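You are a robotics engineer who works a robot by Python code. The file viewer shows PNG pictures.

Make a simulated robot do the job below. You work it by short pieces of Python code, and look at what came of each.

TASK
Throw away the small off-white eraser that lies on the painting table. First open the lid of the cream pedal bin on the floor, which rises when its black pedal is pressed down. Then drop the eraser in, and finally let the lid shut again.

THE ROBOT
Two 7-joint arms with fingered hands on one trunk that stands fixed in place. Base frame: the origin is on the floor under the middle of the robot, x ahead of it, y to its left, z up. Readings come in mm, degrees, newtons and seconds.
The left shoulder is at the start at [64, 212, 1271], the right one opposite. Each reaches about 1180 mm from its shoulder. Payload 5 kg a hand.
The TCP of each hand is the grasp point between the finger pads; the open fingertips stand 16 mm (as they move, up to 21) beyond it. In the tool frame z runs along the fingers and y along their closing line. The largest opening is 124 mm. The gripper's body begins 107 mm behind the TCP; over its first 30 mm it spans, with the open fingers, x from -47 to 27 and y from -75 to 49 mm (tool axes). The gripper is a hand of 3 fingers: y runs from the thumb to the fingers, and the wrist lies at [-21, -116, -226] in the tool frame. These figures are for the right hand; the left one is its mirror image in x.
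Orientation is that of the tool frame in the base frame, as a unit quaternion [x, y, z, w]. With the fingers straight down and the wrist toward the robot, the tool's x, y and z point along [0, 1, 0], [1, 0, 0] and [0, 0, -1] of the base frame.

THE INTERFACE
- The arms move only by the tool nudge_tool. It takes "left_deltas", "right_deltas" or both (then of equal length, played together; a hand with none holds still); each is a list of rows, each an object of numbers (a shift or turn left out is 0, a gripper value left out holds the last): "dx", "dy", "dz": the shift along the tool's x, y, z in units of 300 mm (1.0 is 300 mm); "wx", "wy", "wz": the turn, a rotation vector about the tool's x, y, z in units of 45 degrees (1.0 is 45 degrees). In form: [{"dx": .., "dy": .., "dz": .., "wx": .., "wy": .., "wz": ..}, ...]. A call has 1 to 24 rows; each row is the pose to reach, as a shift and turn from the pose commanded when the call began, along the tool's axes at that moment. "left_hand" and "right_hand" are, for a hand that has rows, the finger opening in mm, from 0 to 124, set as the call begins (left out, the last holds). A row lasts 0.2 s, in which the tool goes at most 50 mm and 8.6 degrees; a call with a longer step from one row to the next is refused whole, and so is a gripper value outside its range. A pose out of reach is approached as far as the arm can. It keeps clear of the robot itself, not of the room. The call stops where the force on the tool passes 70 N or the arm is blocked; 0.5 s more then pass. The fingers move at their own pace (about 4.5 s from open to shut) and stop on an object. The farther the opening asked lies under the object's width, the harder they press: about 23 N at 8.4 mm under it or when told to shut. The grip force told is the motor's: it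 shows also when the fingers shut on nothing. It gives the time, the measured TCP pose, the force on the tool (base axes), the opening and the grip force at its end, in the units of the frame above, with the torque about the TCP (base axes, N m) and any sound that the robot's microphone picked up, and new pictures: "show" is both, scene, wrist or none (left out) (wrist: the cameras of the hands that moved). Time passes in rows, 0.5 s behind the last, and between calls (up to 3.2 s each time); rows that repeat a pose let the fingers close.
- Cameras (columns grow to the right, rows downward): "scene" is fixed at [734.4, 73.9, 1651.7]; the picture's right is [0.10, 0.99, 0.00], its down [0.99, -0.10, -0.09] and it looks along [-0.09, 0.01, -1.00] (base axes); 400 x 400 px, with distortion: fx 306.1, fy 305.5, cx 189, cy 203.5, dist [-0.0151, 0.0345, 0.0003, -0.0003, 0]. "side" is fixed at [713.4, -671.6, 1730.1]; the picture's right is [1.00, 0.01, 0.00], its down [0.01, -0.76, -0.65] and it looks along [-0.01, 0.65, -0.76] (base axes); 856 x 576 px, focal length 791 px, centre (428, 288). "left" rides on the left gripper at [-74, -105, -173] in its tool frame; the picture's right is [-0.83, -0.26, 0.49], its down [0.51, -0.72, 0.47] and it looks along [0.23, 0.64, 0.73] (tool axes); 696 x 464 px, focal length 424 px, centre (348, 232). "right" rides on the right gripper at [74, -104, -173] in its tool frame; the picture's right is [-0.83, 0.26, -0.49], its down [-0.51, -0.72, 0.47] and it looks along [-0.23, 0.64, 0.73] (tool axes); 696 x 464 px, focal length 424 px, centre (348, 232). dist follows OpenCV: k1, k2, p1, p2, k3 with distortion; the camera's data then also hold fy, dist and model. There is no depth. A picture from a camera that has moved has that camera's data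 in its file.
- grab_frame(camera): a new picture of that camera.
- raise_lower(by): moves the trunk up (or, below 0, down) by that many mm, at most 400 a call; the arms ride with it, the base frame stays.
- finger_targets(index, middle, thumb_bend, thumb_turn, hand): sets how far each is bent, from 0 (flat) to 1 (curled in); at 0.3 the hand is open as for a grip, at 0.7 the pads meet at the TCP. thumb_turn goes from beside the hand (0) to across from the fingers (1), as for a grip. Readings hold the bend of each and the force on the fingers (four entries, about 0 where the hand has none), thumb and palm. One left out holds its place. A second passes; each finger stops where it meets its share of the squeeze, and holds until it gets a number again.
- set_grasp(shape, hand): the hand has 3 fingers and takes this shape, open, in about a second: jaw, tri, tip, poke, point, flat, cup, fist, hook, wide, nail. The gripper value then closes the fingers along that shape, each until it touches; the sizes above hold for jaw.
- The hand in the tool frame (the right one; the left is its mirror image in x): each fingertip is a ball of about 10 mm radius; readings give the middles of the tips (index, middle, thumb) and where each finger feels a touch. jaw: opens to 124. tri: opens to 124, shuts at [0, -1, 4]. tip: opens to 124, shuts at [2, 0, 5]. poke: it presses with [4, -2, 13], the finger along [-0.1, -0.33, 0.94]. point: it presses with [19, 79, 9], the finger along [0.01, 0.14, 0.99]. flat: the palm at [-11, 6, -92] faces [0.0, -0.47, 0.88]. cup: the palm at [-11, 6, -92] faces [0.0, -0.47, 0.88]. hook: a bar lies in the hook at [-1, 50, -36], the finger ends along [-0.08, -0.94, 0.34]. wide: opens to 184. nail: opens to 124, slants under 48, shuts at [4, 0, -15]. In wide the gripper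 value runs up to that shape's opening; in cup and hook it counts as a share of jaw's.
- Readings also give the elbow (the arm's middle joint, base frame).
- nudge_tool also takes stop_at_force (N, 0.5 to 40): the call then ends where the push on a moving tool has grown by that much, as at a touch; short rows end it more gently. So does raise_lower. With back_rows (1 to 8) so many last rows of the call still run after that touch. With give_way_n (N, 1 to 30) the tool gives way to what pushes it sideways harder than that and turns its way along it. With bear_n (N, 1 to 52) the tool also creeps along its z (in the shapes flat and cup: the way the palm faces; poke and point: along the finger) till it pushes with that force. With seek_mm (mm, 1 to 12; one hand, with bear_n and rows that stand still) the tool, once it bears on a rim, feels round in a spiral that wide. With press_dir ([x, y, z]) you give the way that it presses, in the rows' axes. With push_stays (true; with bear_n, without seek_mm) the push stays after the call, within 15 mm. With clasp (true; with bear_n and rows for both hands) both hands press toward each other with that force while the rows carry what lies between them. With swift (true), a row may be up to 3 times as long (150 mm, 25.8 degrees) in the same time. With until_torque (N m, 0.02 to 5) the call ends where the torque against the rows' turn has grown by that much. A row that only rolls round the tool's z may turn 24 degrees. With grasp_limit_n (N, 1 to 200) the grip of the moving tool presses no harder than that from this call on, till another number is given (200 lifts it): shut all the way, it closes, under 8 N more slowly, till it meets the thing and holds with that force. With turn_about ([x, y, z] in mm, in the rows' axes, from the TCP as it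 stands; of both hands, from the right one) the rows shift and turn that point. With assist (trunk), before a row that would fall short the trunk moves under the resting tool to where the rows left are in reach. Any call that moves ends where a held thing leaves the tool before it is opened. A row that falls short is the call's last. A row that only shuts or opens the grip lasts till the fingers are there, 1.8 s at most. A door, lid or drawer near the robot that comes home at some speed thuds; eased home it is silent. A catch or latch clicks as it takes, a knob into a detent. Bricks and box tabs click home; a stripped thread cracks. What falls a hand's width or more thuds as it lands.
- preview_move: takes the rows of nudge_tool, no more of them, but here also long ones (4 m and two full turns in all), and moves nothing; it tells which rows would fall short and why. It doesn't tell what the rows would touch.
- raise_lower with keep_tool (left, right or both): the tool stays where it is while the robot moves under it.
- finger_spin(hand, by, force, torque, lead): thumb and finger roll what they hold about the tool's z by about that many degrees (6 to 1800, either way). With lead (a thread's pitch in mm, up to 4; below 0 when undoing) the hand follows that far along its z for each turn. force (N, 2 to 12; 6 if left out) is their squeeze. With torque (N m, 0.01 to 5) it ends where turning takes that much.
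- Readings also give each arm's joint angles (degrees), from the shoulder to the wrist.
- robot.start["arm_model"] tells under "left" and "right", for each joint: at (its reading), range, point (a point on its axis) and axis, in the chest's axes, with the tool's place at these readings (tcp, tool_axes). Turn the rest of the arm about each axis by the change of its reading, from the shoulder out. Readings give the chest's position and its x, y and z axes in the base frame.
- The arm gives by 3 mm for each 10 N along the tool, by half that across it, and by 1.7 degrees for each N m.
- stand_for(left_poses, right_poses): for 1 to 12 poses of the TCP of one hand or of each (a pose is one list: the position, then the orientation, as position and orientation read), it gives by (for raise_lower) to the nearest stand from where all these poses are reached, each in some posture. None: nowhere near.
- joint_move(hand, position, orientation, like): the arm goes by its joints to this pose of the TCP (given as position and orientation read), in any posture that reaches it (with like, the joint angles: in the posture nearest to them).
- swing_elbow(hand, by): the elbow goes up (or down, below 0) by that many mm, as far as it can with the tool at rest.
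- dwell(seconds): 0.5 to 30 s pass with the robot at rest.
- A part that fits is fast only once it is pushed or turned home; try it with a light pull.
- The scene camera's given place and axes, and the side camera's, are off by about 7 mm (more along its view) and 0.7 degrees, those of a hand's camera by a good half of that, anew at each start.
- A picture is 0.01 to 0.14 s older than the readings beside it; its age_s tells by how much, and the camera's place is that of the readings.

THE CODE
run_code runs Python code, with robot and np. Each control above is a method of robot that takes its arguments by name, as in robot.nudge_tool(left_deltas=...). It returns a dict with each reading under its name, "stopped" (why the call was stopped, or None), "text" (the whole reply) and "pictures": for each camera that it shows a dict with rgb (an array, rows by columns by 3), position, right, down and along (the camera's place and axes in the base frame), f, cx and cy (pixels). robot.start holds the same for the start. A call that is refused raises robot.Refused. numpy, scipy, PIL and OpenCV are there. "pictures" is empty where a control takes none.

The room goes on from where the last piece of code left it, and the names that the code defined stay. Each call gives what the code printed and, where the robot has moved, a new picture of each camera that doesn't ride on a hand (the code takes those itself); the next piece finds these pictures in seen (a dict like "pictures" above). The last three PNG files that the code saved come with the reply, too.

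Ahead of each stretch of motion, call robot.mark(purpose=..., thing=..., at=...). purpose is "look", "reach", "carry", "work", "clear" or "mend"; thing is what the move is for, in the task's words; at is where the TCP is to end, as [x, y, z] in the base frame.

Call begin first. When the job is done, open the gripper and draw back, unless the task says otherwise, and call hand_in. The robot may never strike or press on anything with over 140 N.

Request:
begin()

```text
The code runs in /workdir/runs/start0.
time_s: 0.0
left_position: [417.9, 431.6, 938.0]
left_orientation: [0.707, 0.708, 0.0, 0.0]
left_contact_force: [0.3, 0.4, -0.5]
left_torque: [-0.03, 0.0, 0.0]
left_gripper_width: 123.5
left_grasp_force: 0.0
left_shape: jaw
left_bend: [0.3, 0.3, 0.3, 0.97]
left_finger forces: [0.1, 0.1, 0.0, 0.0, 0.0, 0.0]
left_fingertips: [[-8.8, 70.8, 3.3], [16.5, 71.2, 5.2], [-0.1, -71.8, 1.7]]
left_joint angles: [11.7, 23.1, 38.2, 143.8, 43.4, -102.7, -1.1]
left_elbow: [-1.1, 420.6, 845.3]
right_position: [675.7, -19.2, 994.1]
right_orientation: [0.707, 0.707, 0.0, 0.0]
right_contact_force: [0.1, -0.1, -0.5]
right_torque: [0.02, 0.04, 0.03]
right_gripper_width: 123.6
right_grasp_force: 0.0
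right_shape: jaw
right_bend: [0.3, 0.3, 0.3, 0.97]
right_finger forces: [0.0, 0.1, 0.1, 0.0, 0.0, 0.0]
right_fingertips: [[9.3, 71.5, 4.0], [-15.8, 71.5, 4.6], [0.4, -72.1, 2.4]]
right_joint angles: [59.4, 10.1, -31.0, 119.5, 8.3, -112.5, 34.8]
right_elbow: [358.0, -277.5, 903.9]
trunk travel left (down, up): [-463.0, 101.0]
chest position: [45.2, 0.5, 1279.0]
chest axes: [[0.9112, 0.0, -0.4121], [0.0, 1.0, 0.0], [0.4121, 0.0, 0.9112]]
at 0 s; pictures: scene, side
```

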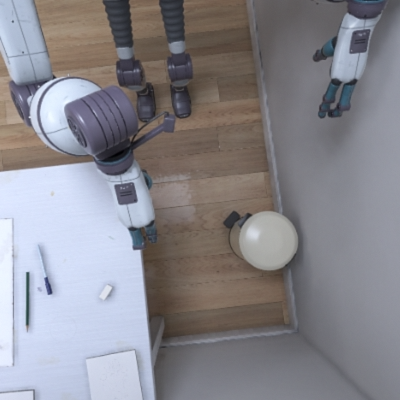

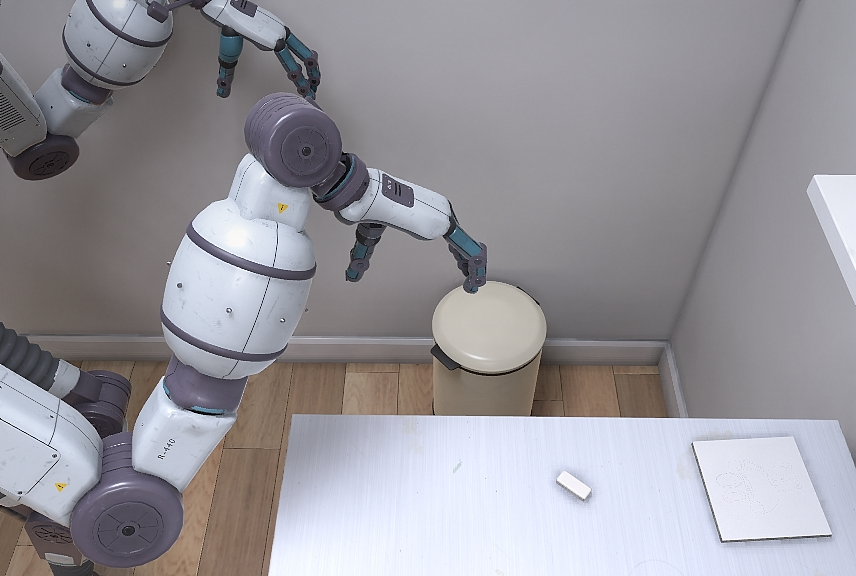

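```python
import cv2, json
from PIL import Image
print(robot.start.keys())
print(json.dumps(robot.start["arm_model"], default=str)[:4000])
P={}
for c in ['scene','side','left','right']:
    r=robot.grab_frame(camera=c)
    p=r['pictures'][c]; P[c]=p
    print(c,{k:v for k,v in p.items() if k!='rgb'})
def save(a,name,s=1,box=None):
    a=np.asarray(a).astype(np.uint8)
    if box: a=a[box[1]:box[3],box[0]:box[2]]
    if s!=1: a=cv2.resize(a,None,fx=s,fy=s,interpolation=cv2.INTER_CUBIC)
    Image.fromarray(a).save(name)
save(P['scene']['rgb'],'scene3.png',3)
save(P['left']['rgb'],'left.png',1.5)
save(P['right']['rgb'],'right.png',1.5)
```

```text
dict_keys(['stopped', 'text', 'time_s', 'left_position', 'left_orientation', 'left_contact_force', 'left_torque', 'left_gripper_width', 'left_grasp_force', 'left_shape', 'left_bend', 'left_finger forces', 'left_fingertips', 'left_joint angles', 'left_elbow', 'right_position', 'right_orientation', 'right_contact_force', 'right_torque', 'right_gripper_width', 'right_grasp_force', 'right_shape', 'right_bend', 'right_finger forces', 'right_fingertips', 'right_joint angles', 'right_elbow', 'trunk travel left (down, up)', 'chest position', 'chest axes', 'pictures', 'arm_model'])
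{"left": {"at": [11.74, 23.13, 38.17, 143.79, 43.44, -102.73, -1.1], "range": [[-66.0, 170.0], [-23.0, 147.0], [-147.0, 147.0], [2.0, 144.0], [-164.0, 164.0], [-115.0, 115.0], [-172.0, 172.0]], "point": [[20.0, 127.9, 0.0], [20.0, 211.7, 0.0], [46.9, 268.1, -129.2], [135.4, 420.0, -416.5], [199.0, 447.5, -288.2], [281.5, 453.1, 0.5], [329.7, 453.1, -25.9]], "axis": [[0.0, -1.0, 0.0], [0.9791, 0.0, 0.2035], [-0.1872, -0.3928, 0.9004], [0.6679, -0.723, -0.1765], [-0.2745, -0.0188, -0.9614], [0.0092, -0.9998, 0.0169], [-0.8774, 0.0, 0.4797]], "slides": [false, false, false, false, false, false, false], "tcp": [479.9, 431.8, -157.3], "tool_axes": [[0.0, 1.0, 0.0], [0.9112, 0.0, 0.412], [0.412, 0.0, -0.9112]]}, "right": {"at": [59.45, 10.1, -31.0, 119.5, 8.29, -112.46, 34.83], "range": [[-66.0, 170.0], [-23.0, 147.0], [-147.0, 147.0], [2.0, 144.0], [-164.0, 164.0], [-115.0, 115.0], [-172.0, 172.0]], "point": [[20.0, -128.0, 0.0], [20.0, -211.7, 0.0], [141.7, -236.9, -71.8], [444.0, -277.4, -214.5], [483.8, -199.3, -98.0], [492.6, -40.9, 157.0], [540.8, -40.9, 130.6]], "axis": [[0.0, -1.0, 0.0], [-0.5083, 0.0, -0.8612], [0.8478, -0.1753, -0.5004], [0.1324, -0.8439, 0.5199], [0.0293, 0.5276, 0.849], [0.2738, -0.8211, 0.5008], [0.8772, -0.0003, -0.4801]], "slides": [false, false, false, false, false, false, false], "tcp": [690.9, -19.6, -0.9], "tool_axes": [[0.0005, 1.0, 0.0002], [0.9114, -0.0005, 0.4116], [0.4116, 0.0, -0.9114]]}}
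scene {'position': array([ 734.4,   73.9, 1651.7]), 'right': array([0.0998, 0.995 , 0.    ]), 'down': array([ 0.9913, -0.0994, -0.0863]), 'along': array([-0.0859,  0.0086, -0.9963]), 'f': 306.1, 'cx': 189.0, 'cy': 203.5, 'fy': 305.5, 'dist': array([-0.0151,  0.0345,  0.0003, -0.0003,  0.    ]), 'model': 'radial', 'age_s': 0.121}
side {'position': array([ 713.4, -671.6, 1730.1]), 'right': array([0.9999, 0.0104, 0.    ]), 'down': array([ 0.0079, -0.7616, -0.648 ]), 'along': array([-0.0068,  0.648 , -0.7616]), 'f': 791.3, 'cx': 428.0, 'cy': 288.0, 'age_s': 0.13}
left {'position': array([ 312.5,  358.1, 1112.3]), 'right': array([-0.2625, -0.8297, -0.4926]), 'down': array([-0.7212,  0.5079, -0.4711]), 'along': array([ 0.6411,  0.2316, -0.7317]), 'f': 424.1, 'cx': 348.0, 'cy': 232.0, 'age_s': 0.128}
right {'position': array([ 570.4,   55. , 1168.8]), 'right': array([ 0.2612, -0.8304,  0.4923]), 'down': array([-0.7221, -0.5065, -0.4712]), 'along': array([ 0.6407, -0.2324, -0.7319]), 'f': 424.1, 'cx': 348.0, 'cy': 232.0, 'age_s': 0.115}
at 0 s; pictures: scene3.png, left.png, right.png
```

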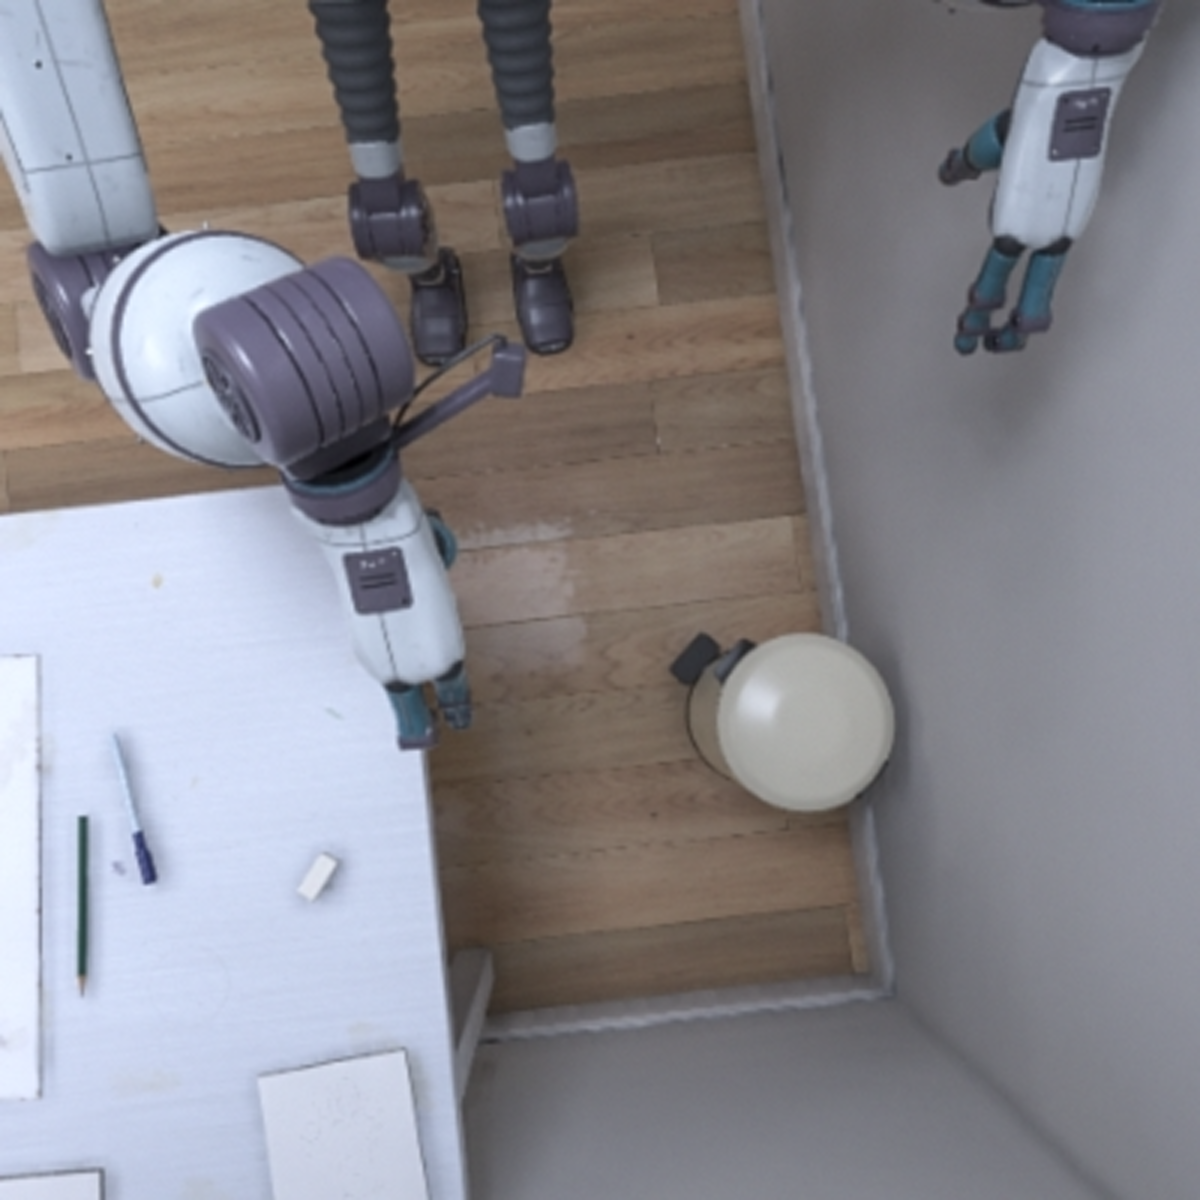

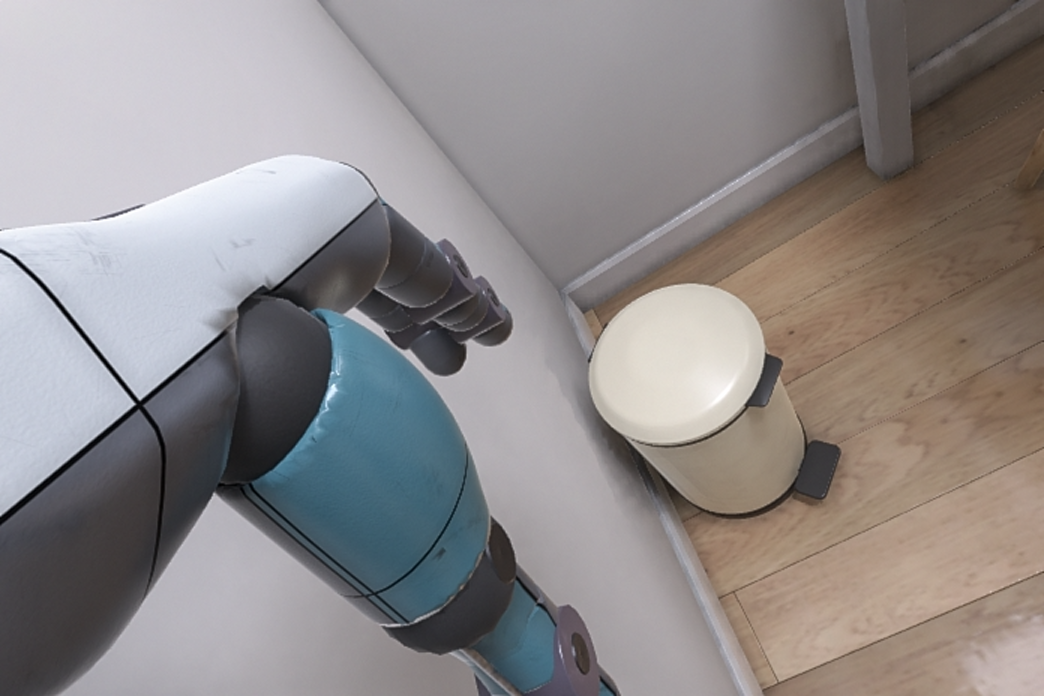

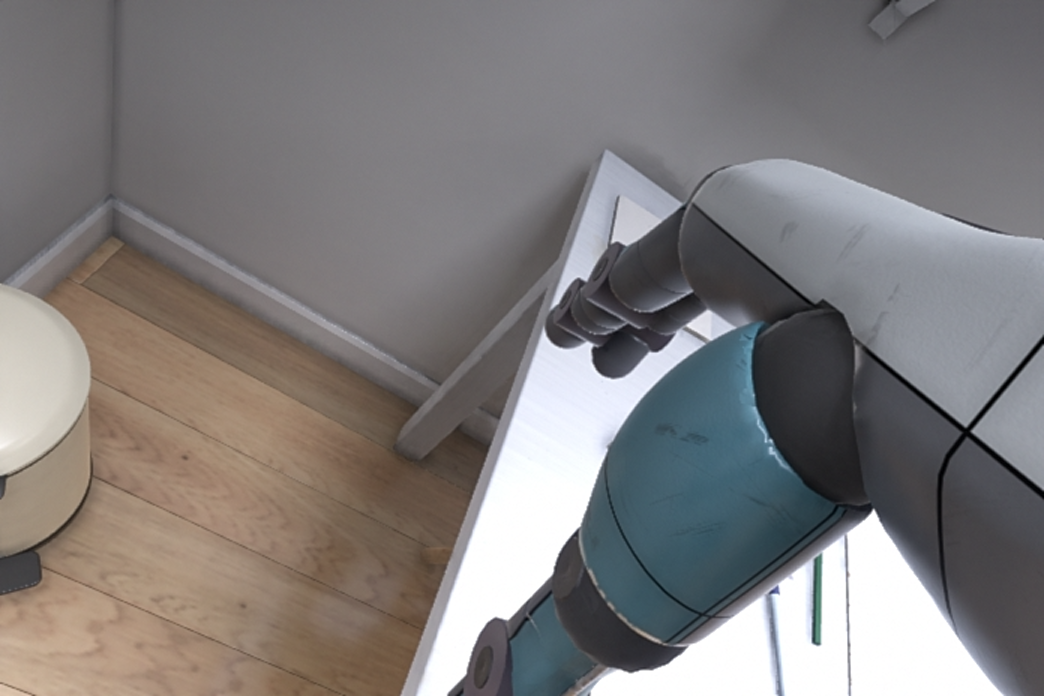

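```python
def ray(p,u,v):
    fy=p.get('fy',p['f'])
    if 'dist' in p:
        K=np.array([[p['f'],0,p['cx']],[0,fy,p['cy']],[0,0,1]])
        x,y=cv2.undistortPoints(np.array([[[u,v]]],float),K,np.array(p['dist'])).ravel()
    else:
        x=(u-p['cx'])/p['f']; y=(v-p['cy'])/fy
    d=np.array(p['along'])+x*np.array(p['right'])+y*np.array(p['down'])
    return np.array(p['position'],float), d/np.linalg.norm(d)
def onz(p,u,v,z):
    o,d=ray(p,u,v); return o+d*(z-o[2])/d[2]
def tri(*obs):
    A=np.zeros((3,3));b=np.zeros(3);R=[]
    for p,u,v in obs:
        o,d=ray(p,u,v);M=np.eye(3)-np.outer(d,d);A+=M;b+=M@o;R.append((o,M))
    X=np.linalg.solve(A,b)
    return X.round(1),[round(float(np.linalg.norm(M@(X-o))),1) for o,M in R]
def proj(p,X):
    d=np.array(X,float)-p['position']
    x=d@p['right']/(d@p['along']);y=d@p['down']/(d@p['along'])
    if 'dist' in p:
        k1,k2,p1,p2,k3=p['dist'];r2=x*x+y*y
        x,y=x*(1+k1*r2+k2*r2*r2)+2*p1*x*y+p2*(r2+2*x*x), y*(1+k1*r2+k2*r2*r2)+p1*(r2+2*y*y)+2*p2*x*y
    return np.array([p['cx']+p['f']*x,p['cy']+p.get('fy',p['f'])*y])
def zoom(p,box,s,step=10,gain=1.0):
    a=np.asarray(p['rgb'] if isinstance(p,dict) else p).astype(np.uint8)[box[1]:box[3],box[0]:box[2]]
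    a=np.clip(a.astype(float)*gain,0,255).astype(np.uint8)
    a=cv2.resize(a,None,fx=s,fy=s,interpolation=cv2.INTER_CUBIC).copy()
    for u in range((box[0]//step+1)*step,box[2],step):
        x=int((u-box[0]+.5)*s); cv2.line(a,(x,0),(x,8),(255,0,0),1); cv2.putText(a,str(u),(x-12,20),0,0.4,(255,0,0),1)
        for v in range((box[1]//step+1)*step,box[3],step):
            y=int((v-box[1]+.5)*s); cv2.circle(a,(x,y),1,(255,0,0),-1)
    for v in range((box[1]//step+1)*step,box[3],step):
        y=int((v-box[1]+.5)*s); cv2.line(a,(0,y),(8,y),(255,0,0),1); cv2.putText(a,str(v),(10,y+4),0,0.4,(255,0,0),1)
    return a
save(zoom(P['scene'],(210,195,310,280),10),'a.png')
save(zoom(P['left'],(380,180,580,360),5),'b.png')
save(zoom(P['side'],(410,270,620,520),4),'c.png')
```

```text
at 0 s; pictures: a.png, b.png, c.png
```

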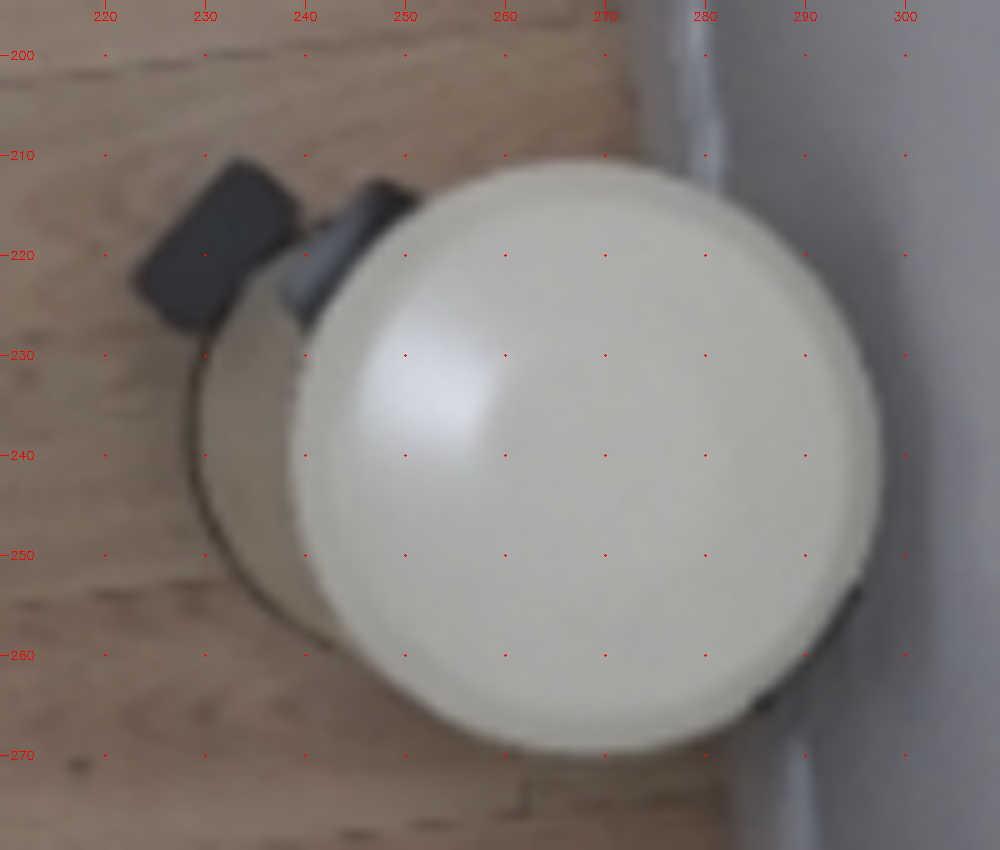

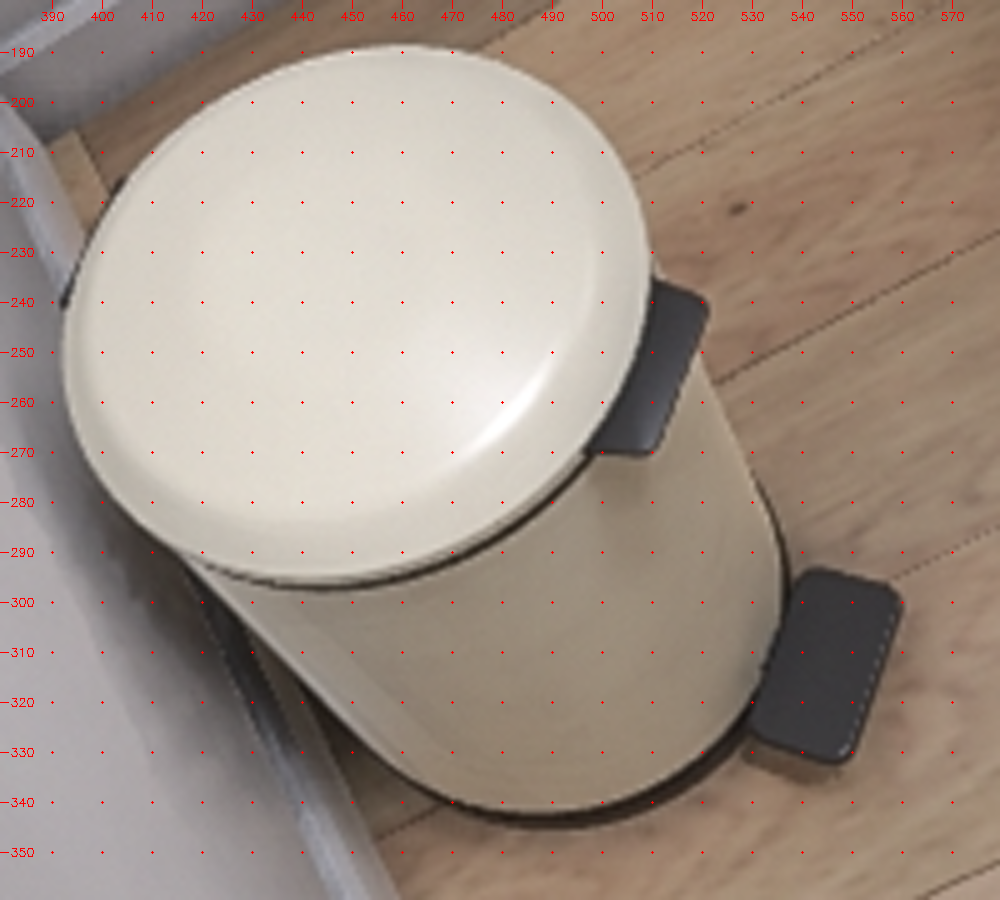

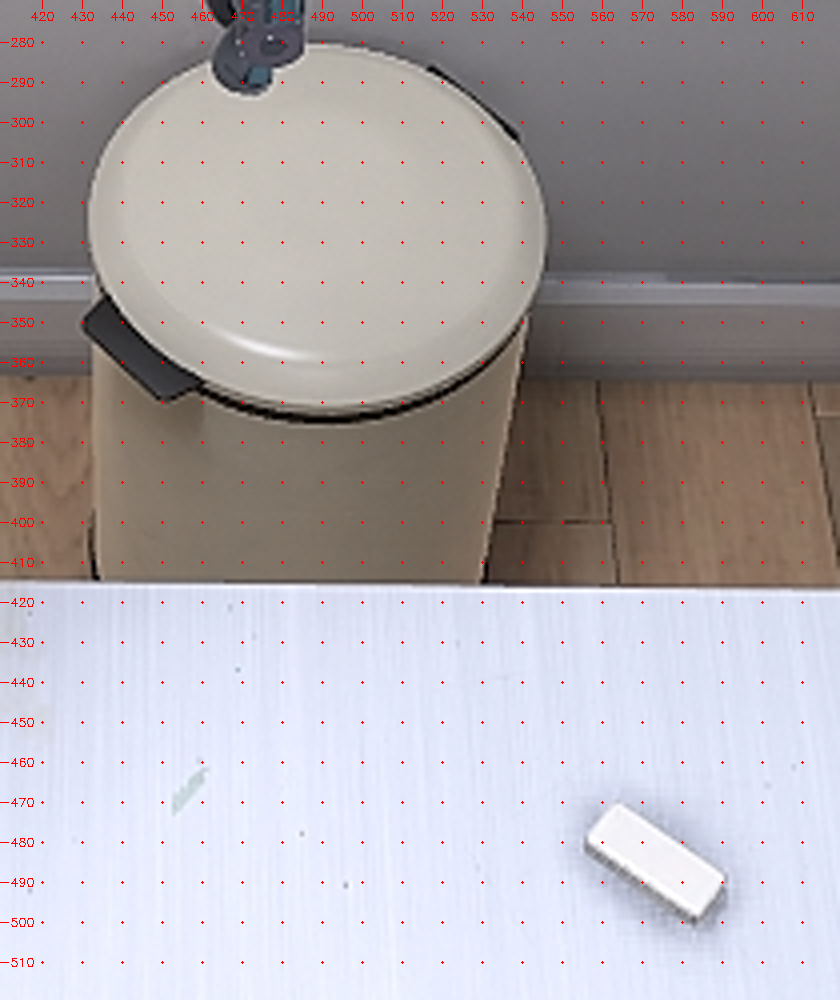

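```python
S,D,L,Rr=P['scene'],P['side'],P['left'],P['right']
print('pedal front corner A',tri((S,233.3,209.7),(L,549,333.5)))
print('pedal front corner B',tri((S,222,222.6),(L,561,297.5),(Rr,28,389)))
print('pedal back A',tri((S,240,215.7),(L,528,327)))
print('pedal back B',tri((S,228.5,228.7),(L,539.5,291.7),(Rr,25,366)))
print('tab A',tri((S,247,212),(L,510,270.7),(D,430,350.5)))
print('tab B',tri((S,237,223.5),(L,522,239.5),(D,450.5,370)))
print('lid c',tri((S,268,240.3),(L,451,242),(D,489,326)))
print('knot',tri((S,217.3,271),(L,527,221.3),(Rr,161,404)))
print('eraser',tri((S,105.8,292),(D,573.7,484.5)))
print('canvas corner',tri((S,135,349.7),(D,692,441)))
print('canvas corner2',tri((S,86,358.5),(D,722,541)))
print('floor corner',onz(S,291,325,0),onz(D,658,365,0),onz(Rr,75,157,0))
print('wall', tri((S,297,331),(D,669,342),(Rr,75,132),(L,375,194)))
save(zoom(S,(70,270,170,370),10),'a.png')
save(zoom(Rr,(0,180,200,420),4),'b.png')
save(D['rgb'],'c.png',1.5)
```

```text
pedal front corner A (array([652.3, 317.4,  45.8]), [1.2, 1.2])
pedal front corner B (array([720. , 246. ,  35.6]), [8.3, 2.9, 10.3])
pedal back A (array([687.4, 349.6,  44.4]), [1.7, 1.7])
pedal back B (array([755.9, 278.4,  36.8]), [7.9, 4.3, 10.0])
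tab A (array([693.8, 328.1, 345.6]), [10.9, 3.0, 13.4])
tab B (array([738.2, 278.6, 346.1]), [10.9, 2.7, 12.6])
lid c (array([822.7, 401.5, 336. ]), [11.4, 7.3, 15.0])
knot (array([864.5, 134.2, 165.7]), [94.6, 89.9, 167.7])
eraser (array([ 895.9, -183.2,  751.4]), [7.6, 7.6])
canvas corner (array([1067.9, -114.1,  746.7]), [9.0, 9.0])
canvas corner2 (array([1078.7, -256.5,  742.6]), [8.5, 8.5])
floor corner [1282.76857852  556.52558871    0.        ] [1310.48250476  538.74392812    0.        ] [1297.07591773  529.20865237    0.        ]
wall (array([1308.3,  551.8,   78.5]), [20.9, 15.4, 11.3, 5.9])
at 0 s; pictures: a.png, b.png, c.png
```

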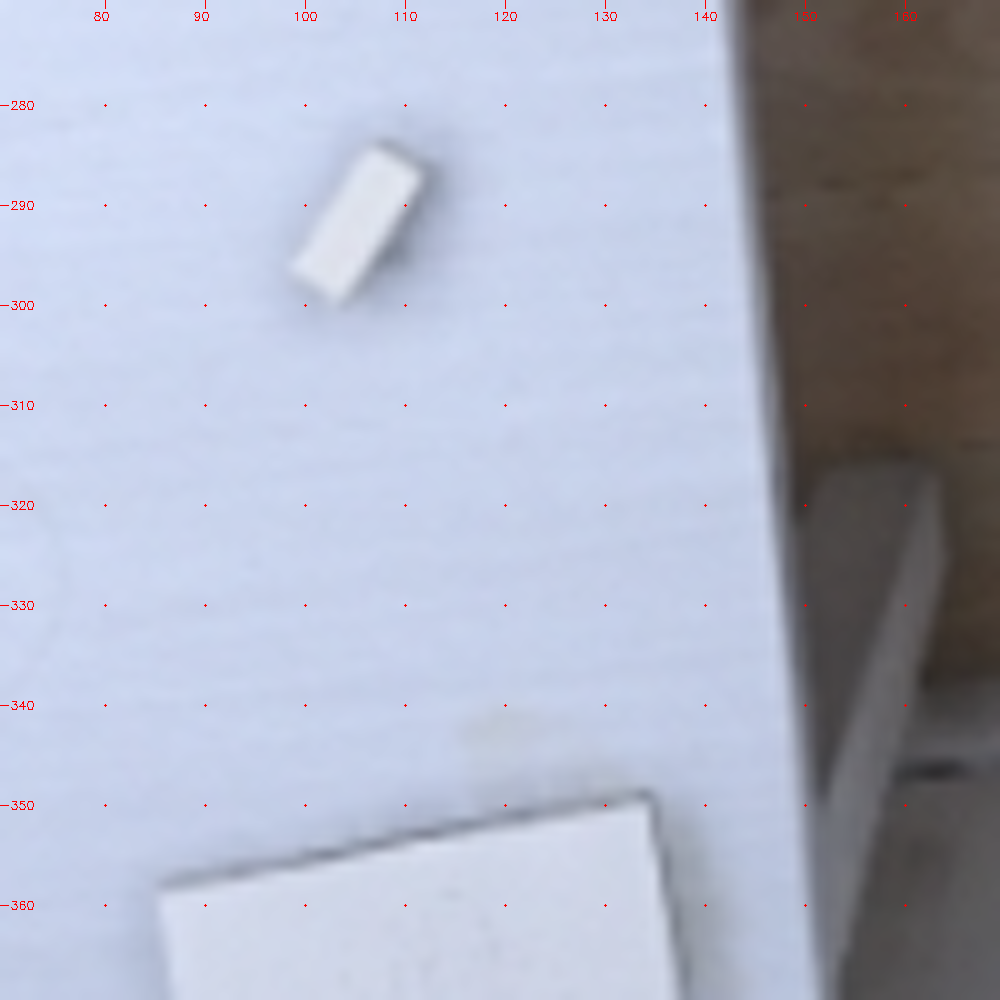

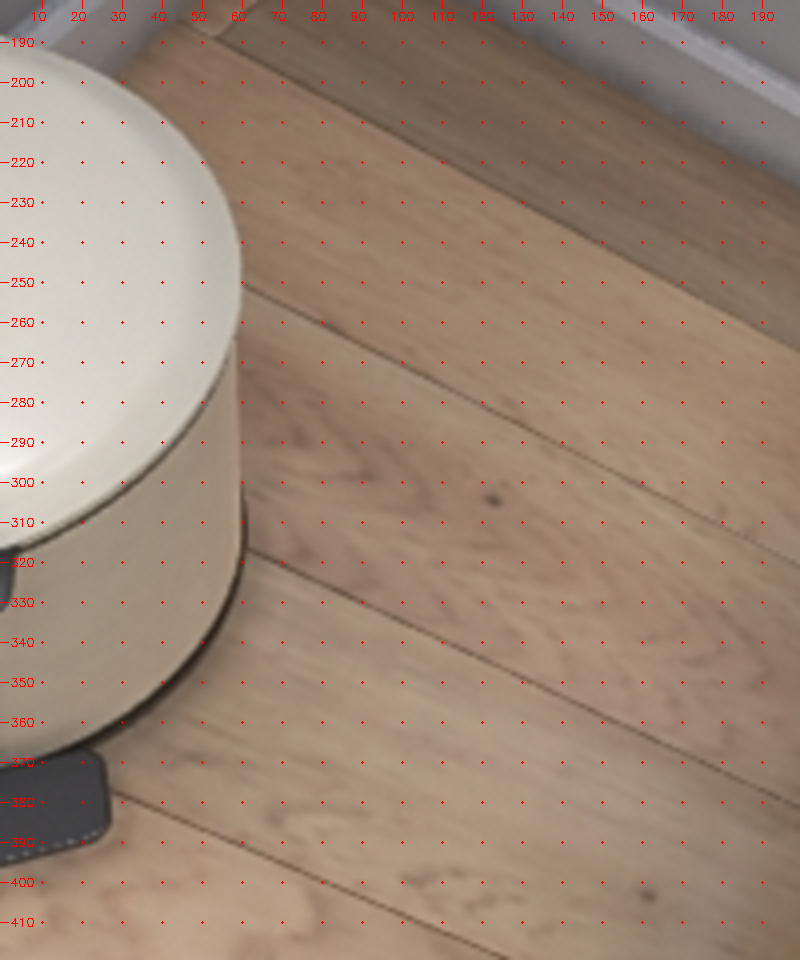

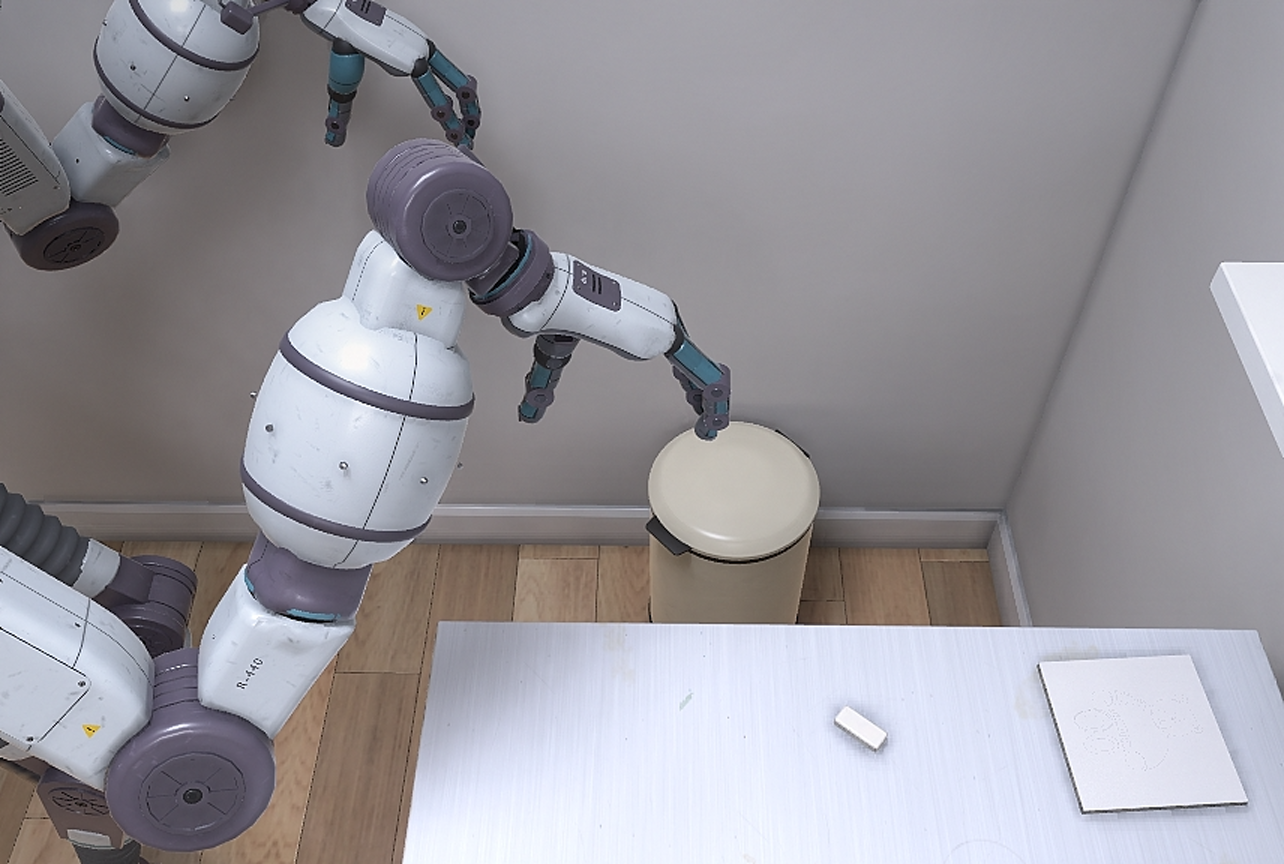

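```python
from scipy.spatial.transform import Rotation as Rot, Slerp
st=robot.start
def tips(r,h):
    R=Rot.from_quat(r[h+'_orientation']).as_matrix()
    return [np.array(r[h+'_position'])+R@np.array(t) for t in r[h+'_fingertips']]
for h in ['left','right']:
    for t in tips(st,h):
        print(h,t.round(1),proj(S,t).round(1),proj(D,t).round(1), proj(P[h],t).round(1))
a=np.hstack([zoom(S,(120,210,170,260),10),zoom(S,(305,40,365,130),10)[400:900]])
save(a,'a.png')
a=np.hstack([zoom(D,(335,230,500,300),6),])
b=zoom(D,(200,50,365,120),6)
save(np.vstack([a,b]),'b.png')
save(zoom(S,(300,30,370,130),10),'c.png')
```

```text
left [488.7 422.9 934.7] [322.5 114.2] [299.8  95.7] [327.4 214.7]
left [489.1 448.2 932.8] [332.5 113.6] [301.9  87.6] [295.8 236.8]
left [346.1 431.4 936.3] [318.3  57.4] [215.   91.3] [391.3 475.1]
right [747.2  -9.9 990.1] [150.8 239.8] [460.4 268.7] [367.8 214.7]
right [747.2 -35.  989.5] [139.2 241. ] [460.8 284.2] [400.2 235.8]
right [603.6 -18.8 991.7] [140.8 174.5] [345.3 272.3] [304.5 476.4]
at 0 s; pictures: a.png, b.png, c.png
```

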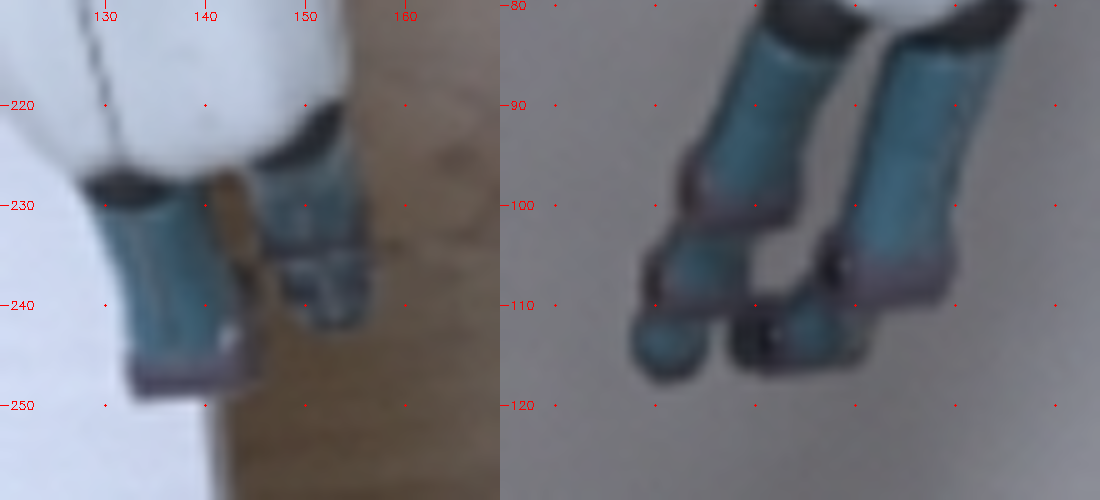

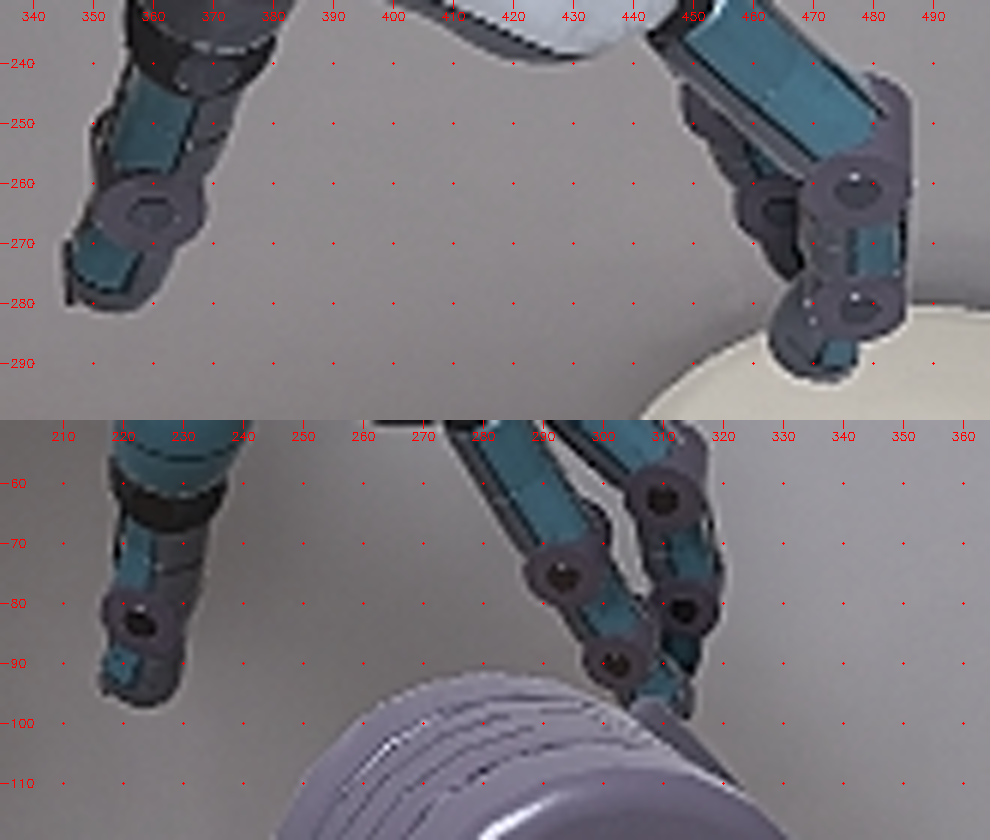

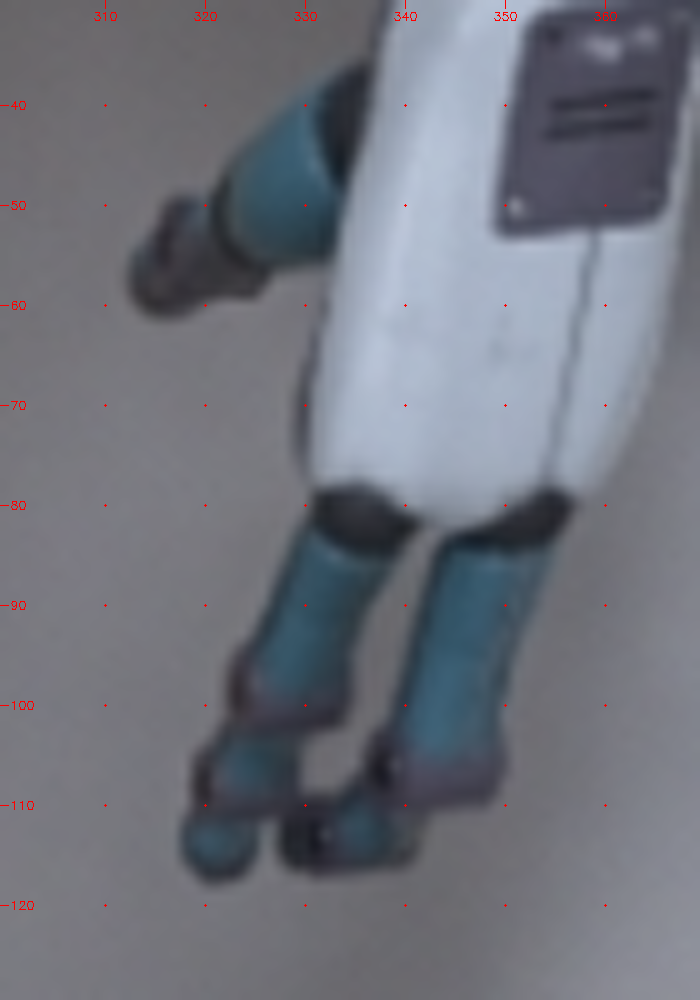

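```python
from scipy.optimize import least_squares
def corr(p,x):
    q=dict(p); B=np.array([p['right'],p['down'],p['along']]).T
    B2=B@Rot.from_rotvec(np.radians(x[3:6])).as_matrix()
    q['position']=np.array(p['position'])+B@x[:3]
    q['right'],q['down'],q['along']=B2.T
    return q
tl,tr=tips(st,'left'),tips(st,'right')
views={'S':('scene',S),'D':('side',D),'L':('left',L),'R':('right',Rr)}
known=[('S',tl[0],321.3,114),('S',tl[1],331,112.8),('S',tl[2],316.2,57.6),
       ('D',tr[1],470,285.3),('D',tr[2],353,274),('D',tl[2],223.3,91.5),('D',tl[0],309,95.5),
       ('L',tl[0],327,216),('L',tl[1],296,235),('R',tr[0],378,217),('R',tr[1],409.5,237)]
feat={
'pA':[('S',233.3,209.7),('L',549,333.5)],
'pB':[('S',222,222.6),('L',561,297.5),('R',28,389)],
'pC':[('S',240,215.7),('L',528,327)],
'pD':[('S',228.5,228.7),('L',539.5,291.7),('R',25,365)],
'tA':[('S',247,212),('L',510,270.7),('D',430,350.5)],
'tB':[('S',237,223.5),('L',522,239.5),('D',450.5,370)],
'k1':[('S',217.3,271),('L',527,221.3),('R',122.7,304.3)],
'k2':[('S',176,243.7),('R',161.5,403.3)],
'er':[('S',105.3,291.8),('D',573.5,484.5)],
'c1':[('S',134.5,349.3),('D',692.5,441.5)],
'c2':[('S',85.5,358.7),('D',722,540.5)],
'wall':[('S',296,330.5),('D',668,342),('R',74.5,131.5),('L',375,194)],
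'tc':[('D',838,420),('R',404,99.5)],
'c3':[('D',793,436.5),('R',412.5,130)],
}
zfix={'k1':0,'k2':0}
cams=['scene','side','left','right']
def bundle(views,known,feat,zfix):
    names=list(feat)
    X0=[tri(*[(views[v][1],u,w) for v,u,w in feat[n]])[0] for n in names]
    def res(x):
        C={c:x[6*i:6*i+6] for i,c in enumerate(cams)}
        V={k:corr(p,C[c]) for k,(c,p) in views.items()}
        r=[]
        for c in cams:
            s=1 if c in('scene','side') else .6
            r+=list(C[c]/(np.array([5,5,8,.5,.5,.5])*s))
        for v,X,u,w in known: r+=list((proj(V[v],X)-[u,w])/{'scene':.8,'side':1.3}.get(views[v][0],2.5))
        for i,n in enumerate(names):
            X=x[24+3*i:27+3*i]
            for v,u,w in feat[n]: r+=list((proj(V[v],X)-[u,w])/(.6 if views[v][0]=='scene' else 1))
            if n in zfix: r.append((X[2]-zfix[n])/.5)
        return np.array(r)
    s=least_squares(res,np.r_[np.zeros(24),np.ravel(X0)],loss='soft_l1')
    return {c:s.x[6*i:6*i+6] for i,c in enumerate(cams)},{n:s.x[24+3*i:27+3*i] for i,n in enumerate(names)},s
C,F,s=bundle(views,known,feat,zfix)
for c in C: print(c,C[c].round(2))
for n in F: print(n,F[n].round(1))
print(s.fun.round(1))
S2,D2,L2,R2=[corr(P[c],C[c]) for c in cams]
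ze=F['er'][2]
for uv in [(564.5,470),(591.3,488.7),(583,499),(555.7,480)]: print(onz(D2,*uv,ze).round(1))
for uv in [(107.2,283.8),(112,287),(103.3,300),(98.4,296.5)]: print(onz(S2,*uv,ze).round(1))
zt=F['tc'][2]
print('table',onz(D2,292.5,414.5,zt),onz(D2,269,575,zt),onz(S2,0,171.5,zt))
```

```text
scene [-1.01 -0.42 -9.78 -0.18 -0.04  0.35]
side [-0.6  -1.24  5.86  0.01 -0.6  -0.06]
left [ 0.26  0.6  -2.24  0.17 -0.02 -0.12]
right [-3.78 -1.21  0.44 -0.07 -0.46 -0.14]
pA [657.5 315.7  38.1]
pB [719.2 246.6  41.9]
pC [693.3 348.3  35.9]
pD [755.8 279.8  43.3]
tA [688.6 325.6 353.7]
tB [732.9 276.  354.7]
k1 [974.  197.8   0. ]
k2 [804.6  -8.5  -0. ]
er [ 888.2 -186.3  765.8]
c1 [1057.8 -118.2  762. ]
c2 [1067.4 -258.2  762.5]
wall [1290.7  545.7   97.6]
tc [1269.3  -79.3  758.6]
c3 [1196.  -110.2  764.4]
[-0.2 -0.1 -1.2 -0.4 -0.1  0.7 -0.1 -0.2  0.7  0.  -1.2 -0.1  0.1  0.2
 -0.5  0.6 -0.1 -0.4 -1.3 -0.4  0.1 -0.2 -1.5 -0.5 -0.4 -0.4 -0.1  0.3
  0.6 -0.1 -0.2  0.   0.6 -0.6  0.2  0.1 -0.5  0.3  0.1 -0.4 -0.   0.8
 -0.2 -0.3  0.1  0.2 -0.  -0.  -0.   0.  -0.4 -0.   0.3  0.1 -0.2 -0.5
  0.2  0.1  0.2 -0.   0.6  0.2  0.3 -0.1  0.   0.1 -0.   0.  -0.2 -0.1
 -0.2  0.1 -0.4  0.  -0.1  0.1  0.1 -0.2  0.1  0.1 -0.1 -0.1 -0.   0.2
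  0.  -0.4 -0.3 -0.1 -0.3 -0.   0.   0.  -0.   0.   0.   0.3 -0.2  0.1
 -0.  -0.3  0.2 -0.   0.1  0.1  0.1 -0.1 -0.1  1.3 -0.7 -0.5  0.  -0.
  0.   0.1 -0.1  0.2 -0.  -0.3]
[ 878.3 -165.5  765.8]
[ 910.8 -191.9  765.8]
[ 898.4 -206.5  765.8]
[ 865.4 -180.2  765.8]
[ 866.2 -179.   765.8]
[ 876.7 -166.   765.8]
[ 910.6 -193.9  765.8]
[ 899.3 -207.1  765.8]
table [503.10876157 -80.7373978  758.60092889] [ 503.63614623 -308.79083848  758.60092889] [ 503.98727227 -471.85383286  758.60092889]
at 0 s; pictures: none, as the robot has not moved
```

```python
R0=np.array([[0,1,0],[1,0,0],[0,0,-1.]]).T
def ori(yaw,pitch=0,roll=0):
    # pitch>0: fingers lean forward (along tool y)
    return Rot.from_euler('z',yaw,degrees=True).as_matrix()@Rot.from_euler('y',-pitch,degrees=True).as_matrix()@Rot.from_euler('x',roll,degrees=True).as_matrix()@R0
def pose(p,R): return [float(v) for v in p]+[float(v) for v in Rot.from_matrix(R).as_quat()]
print(robot.stand_for(right_poses=[pose([888,-186,760],ori(51))])['text'])
for pit in (0,10,20):
  for yaw in (0,20,42):
    print('pedal',pit,yaw,robot.stand_for(left_poses=[pose([699,291,15],ori(yaw,pit))])['text'])
for pit in (0,15,30):
    print('bin',pit,robot.stand_for(right_poses=[pose([800,384,380],ori(42,pit))])['text'])
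    print('both',pit,robot.stand_for(right_poses=[pose([800,384,380],ori(42,pit))],left_poses=[pose([699,291,15],ori(20,10))])['text'])
print(tri((S2,268,240.3),(L2,451,242),(D2,489,326)))
for uv in [(238.7,240),(297.8,241),(268,210.3),(268,270.2)]: print(onz(S2,*uv,352).round(1))
```

```text
by: -200.0
pedal 0 0 by: -400.0
pedal 0 20 by: -400.0
pedal 0 42 by: -400.0
pedal 10 0 by: -400.0
pedal 10 20 by: -400.0
pedal 10 42 by: -400.0
pedal 20 0 by: -400.0
pedal 20 20 by: -400.0
pedal 20 42 by: -400.0
bin 0 by: -400.0
both 0 by: -400.0
bin 15 by: -400.0
both 15 by: -400.0
bin 30 by: -400.0
both 30 by: -400.0
(array([816.6, 398.3, 345.4]), [3.8, 5.3, 1.6])
[803.3 276.4 352. ]
[834.2 526.  352. ]
[690.7 416.5 352. ]
[942.4 384.3 352. ]
at 0 s; pictures: scene, side
```

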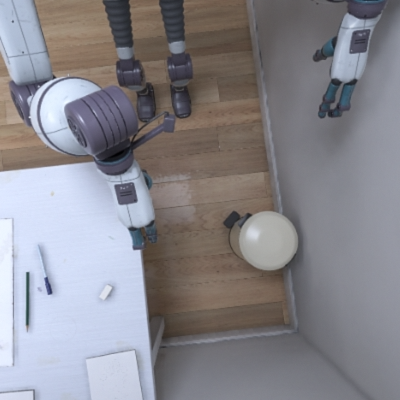

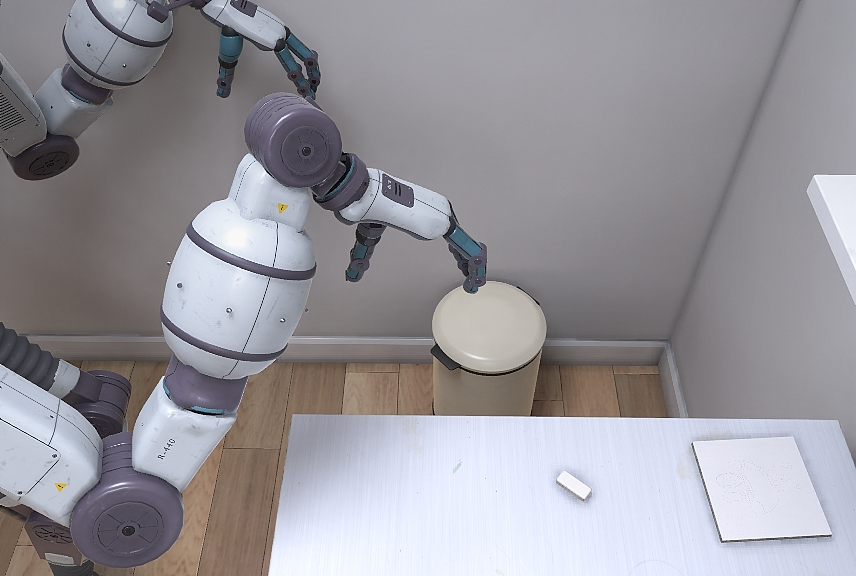

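```python
AM=robot.start['arm_model']
def fk(h,q):
    m=AM[h]; R=np.eye(3); t=np.zeros(3); pts=[]
    for i in range(7):
        p=np.array(m['point'][i]); a=np.array(m['axis'][i]); a=a/np.linalg.norm(a)
        pts.append(R@p+t)
        Ri=Rot.from_rotvec(a*np.radians(q[i]-m['at'][i])).as_matrix()
        t=R@(p-Ri@p)+t; R=R@Ri
    return np.array(pts),R@np.array(m['tcp'])+t,R@np.array(m['tool_axes']).T
def chest(r): return np.array(r['chest position']),np.array(r['chest axes']).T
def fkb(h,q,ch):
    pts,t,R=fk(h,q); return pts@ch[1].T+ch[0],ch[1]@t+ch[0],ch[1]@R
for h in('left','right'):
    pts,t,R=fkb(h,st[h+'_joint angles'],chest(st)); print(pts.round(),t.round(),R.round(2))
    print(np.linalg.norm(pts[3]-pts[1]),np.linalg.norm(pts[5]-pts[3]))
    for e in (2,10,20,30,40):
        q=np.array(st[h+'_joint angles']);q[3]=e;pts,_,_=fk(h,q);print(e,np.linalg.norm(pts[5]-pts[1]).round())
cmd={h:(np.array(st[h+'_position'],float),Rot.from_quat(st[h+'_orientation']).as_matrix()) for h in('left','right')}
def rows_from(base,poses):
    p0,Rb=base; out=[]
    for p,R in poses:
        d=Rb.T@(np.array(p,float)-p0)/300; w=np.degrees(Rot.from_matrix(Rb.T@R).as_rotvec())/45
        out.append(dict(zip(['dx','dy','dz','wx','wy','wz'],[float(v) for v in np.r_[d,w]])))
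    return out
r=robot.preview_move(right_deltas=rows_from(cmd['right'],[([888,-186,850],ori(51)),([888,-186,745],ori(51))]))
print(r['text'])
```

```text
[[  63.  128. 1271.]
 [  63.  212. 1271.]
 [  35.  269. 1142.]
 [  -3.  420.  844.]
 [ 107.  448.  934.]
 [ 302.  454. 1163.]
 [ 335.  454. 1119.]] [417. 432. 938.] [[-0.  1.  0.]
 [ 1.  0.  0.]
 [ 0.  0. -1.]]
479.79079014634397 443.11585285157133
2 921.0
10 923.0
20 919.0
30 907.0
40 889.0
[[  63. -128. 1271.]
 [  63. -211. 1271.]
 [ 145. -236. 1155.]
 [ 361. -277.  900.]
 [ 445. -199.  990.]
 [ 559.  -40. 1219.]
 [ 592.  -40. 1175.]] [674. -19. 993.] [[ 0.  1. -0.]
 [ 1. -0. -0.]
 [-0. -0. -1.]]
479.71657694107523 443.08256742877404
2 921.0
10 923.0
20 918.0
30 907.0
40 889.0
every row is in reach
right fingertips at the last pose, as now bent (base frame): [[925.0, -126.0, 741.0], [945.0, -141.0, 740.0], [842.0, -242.0, 743.0]]
at 0 s; pictures: scene, side
```

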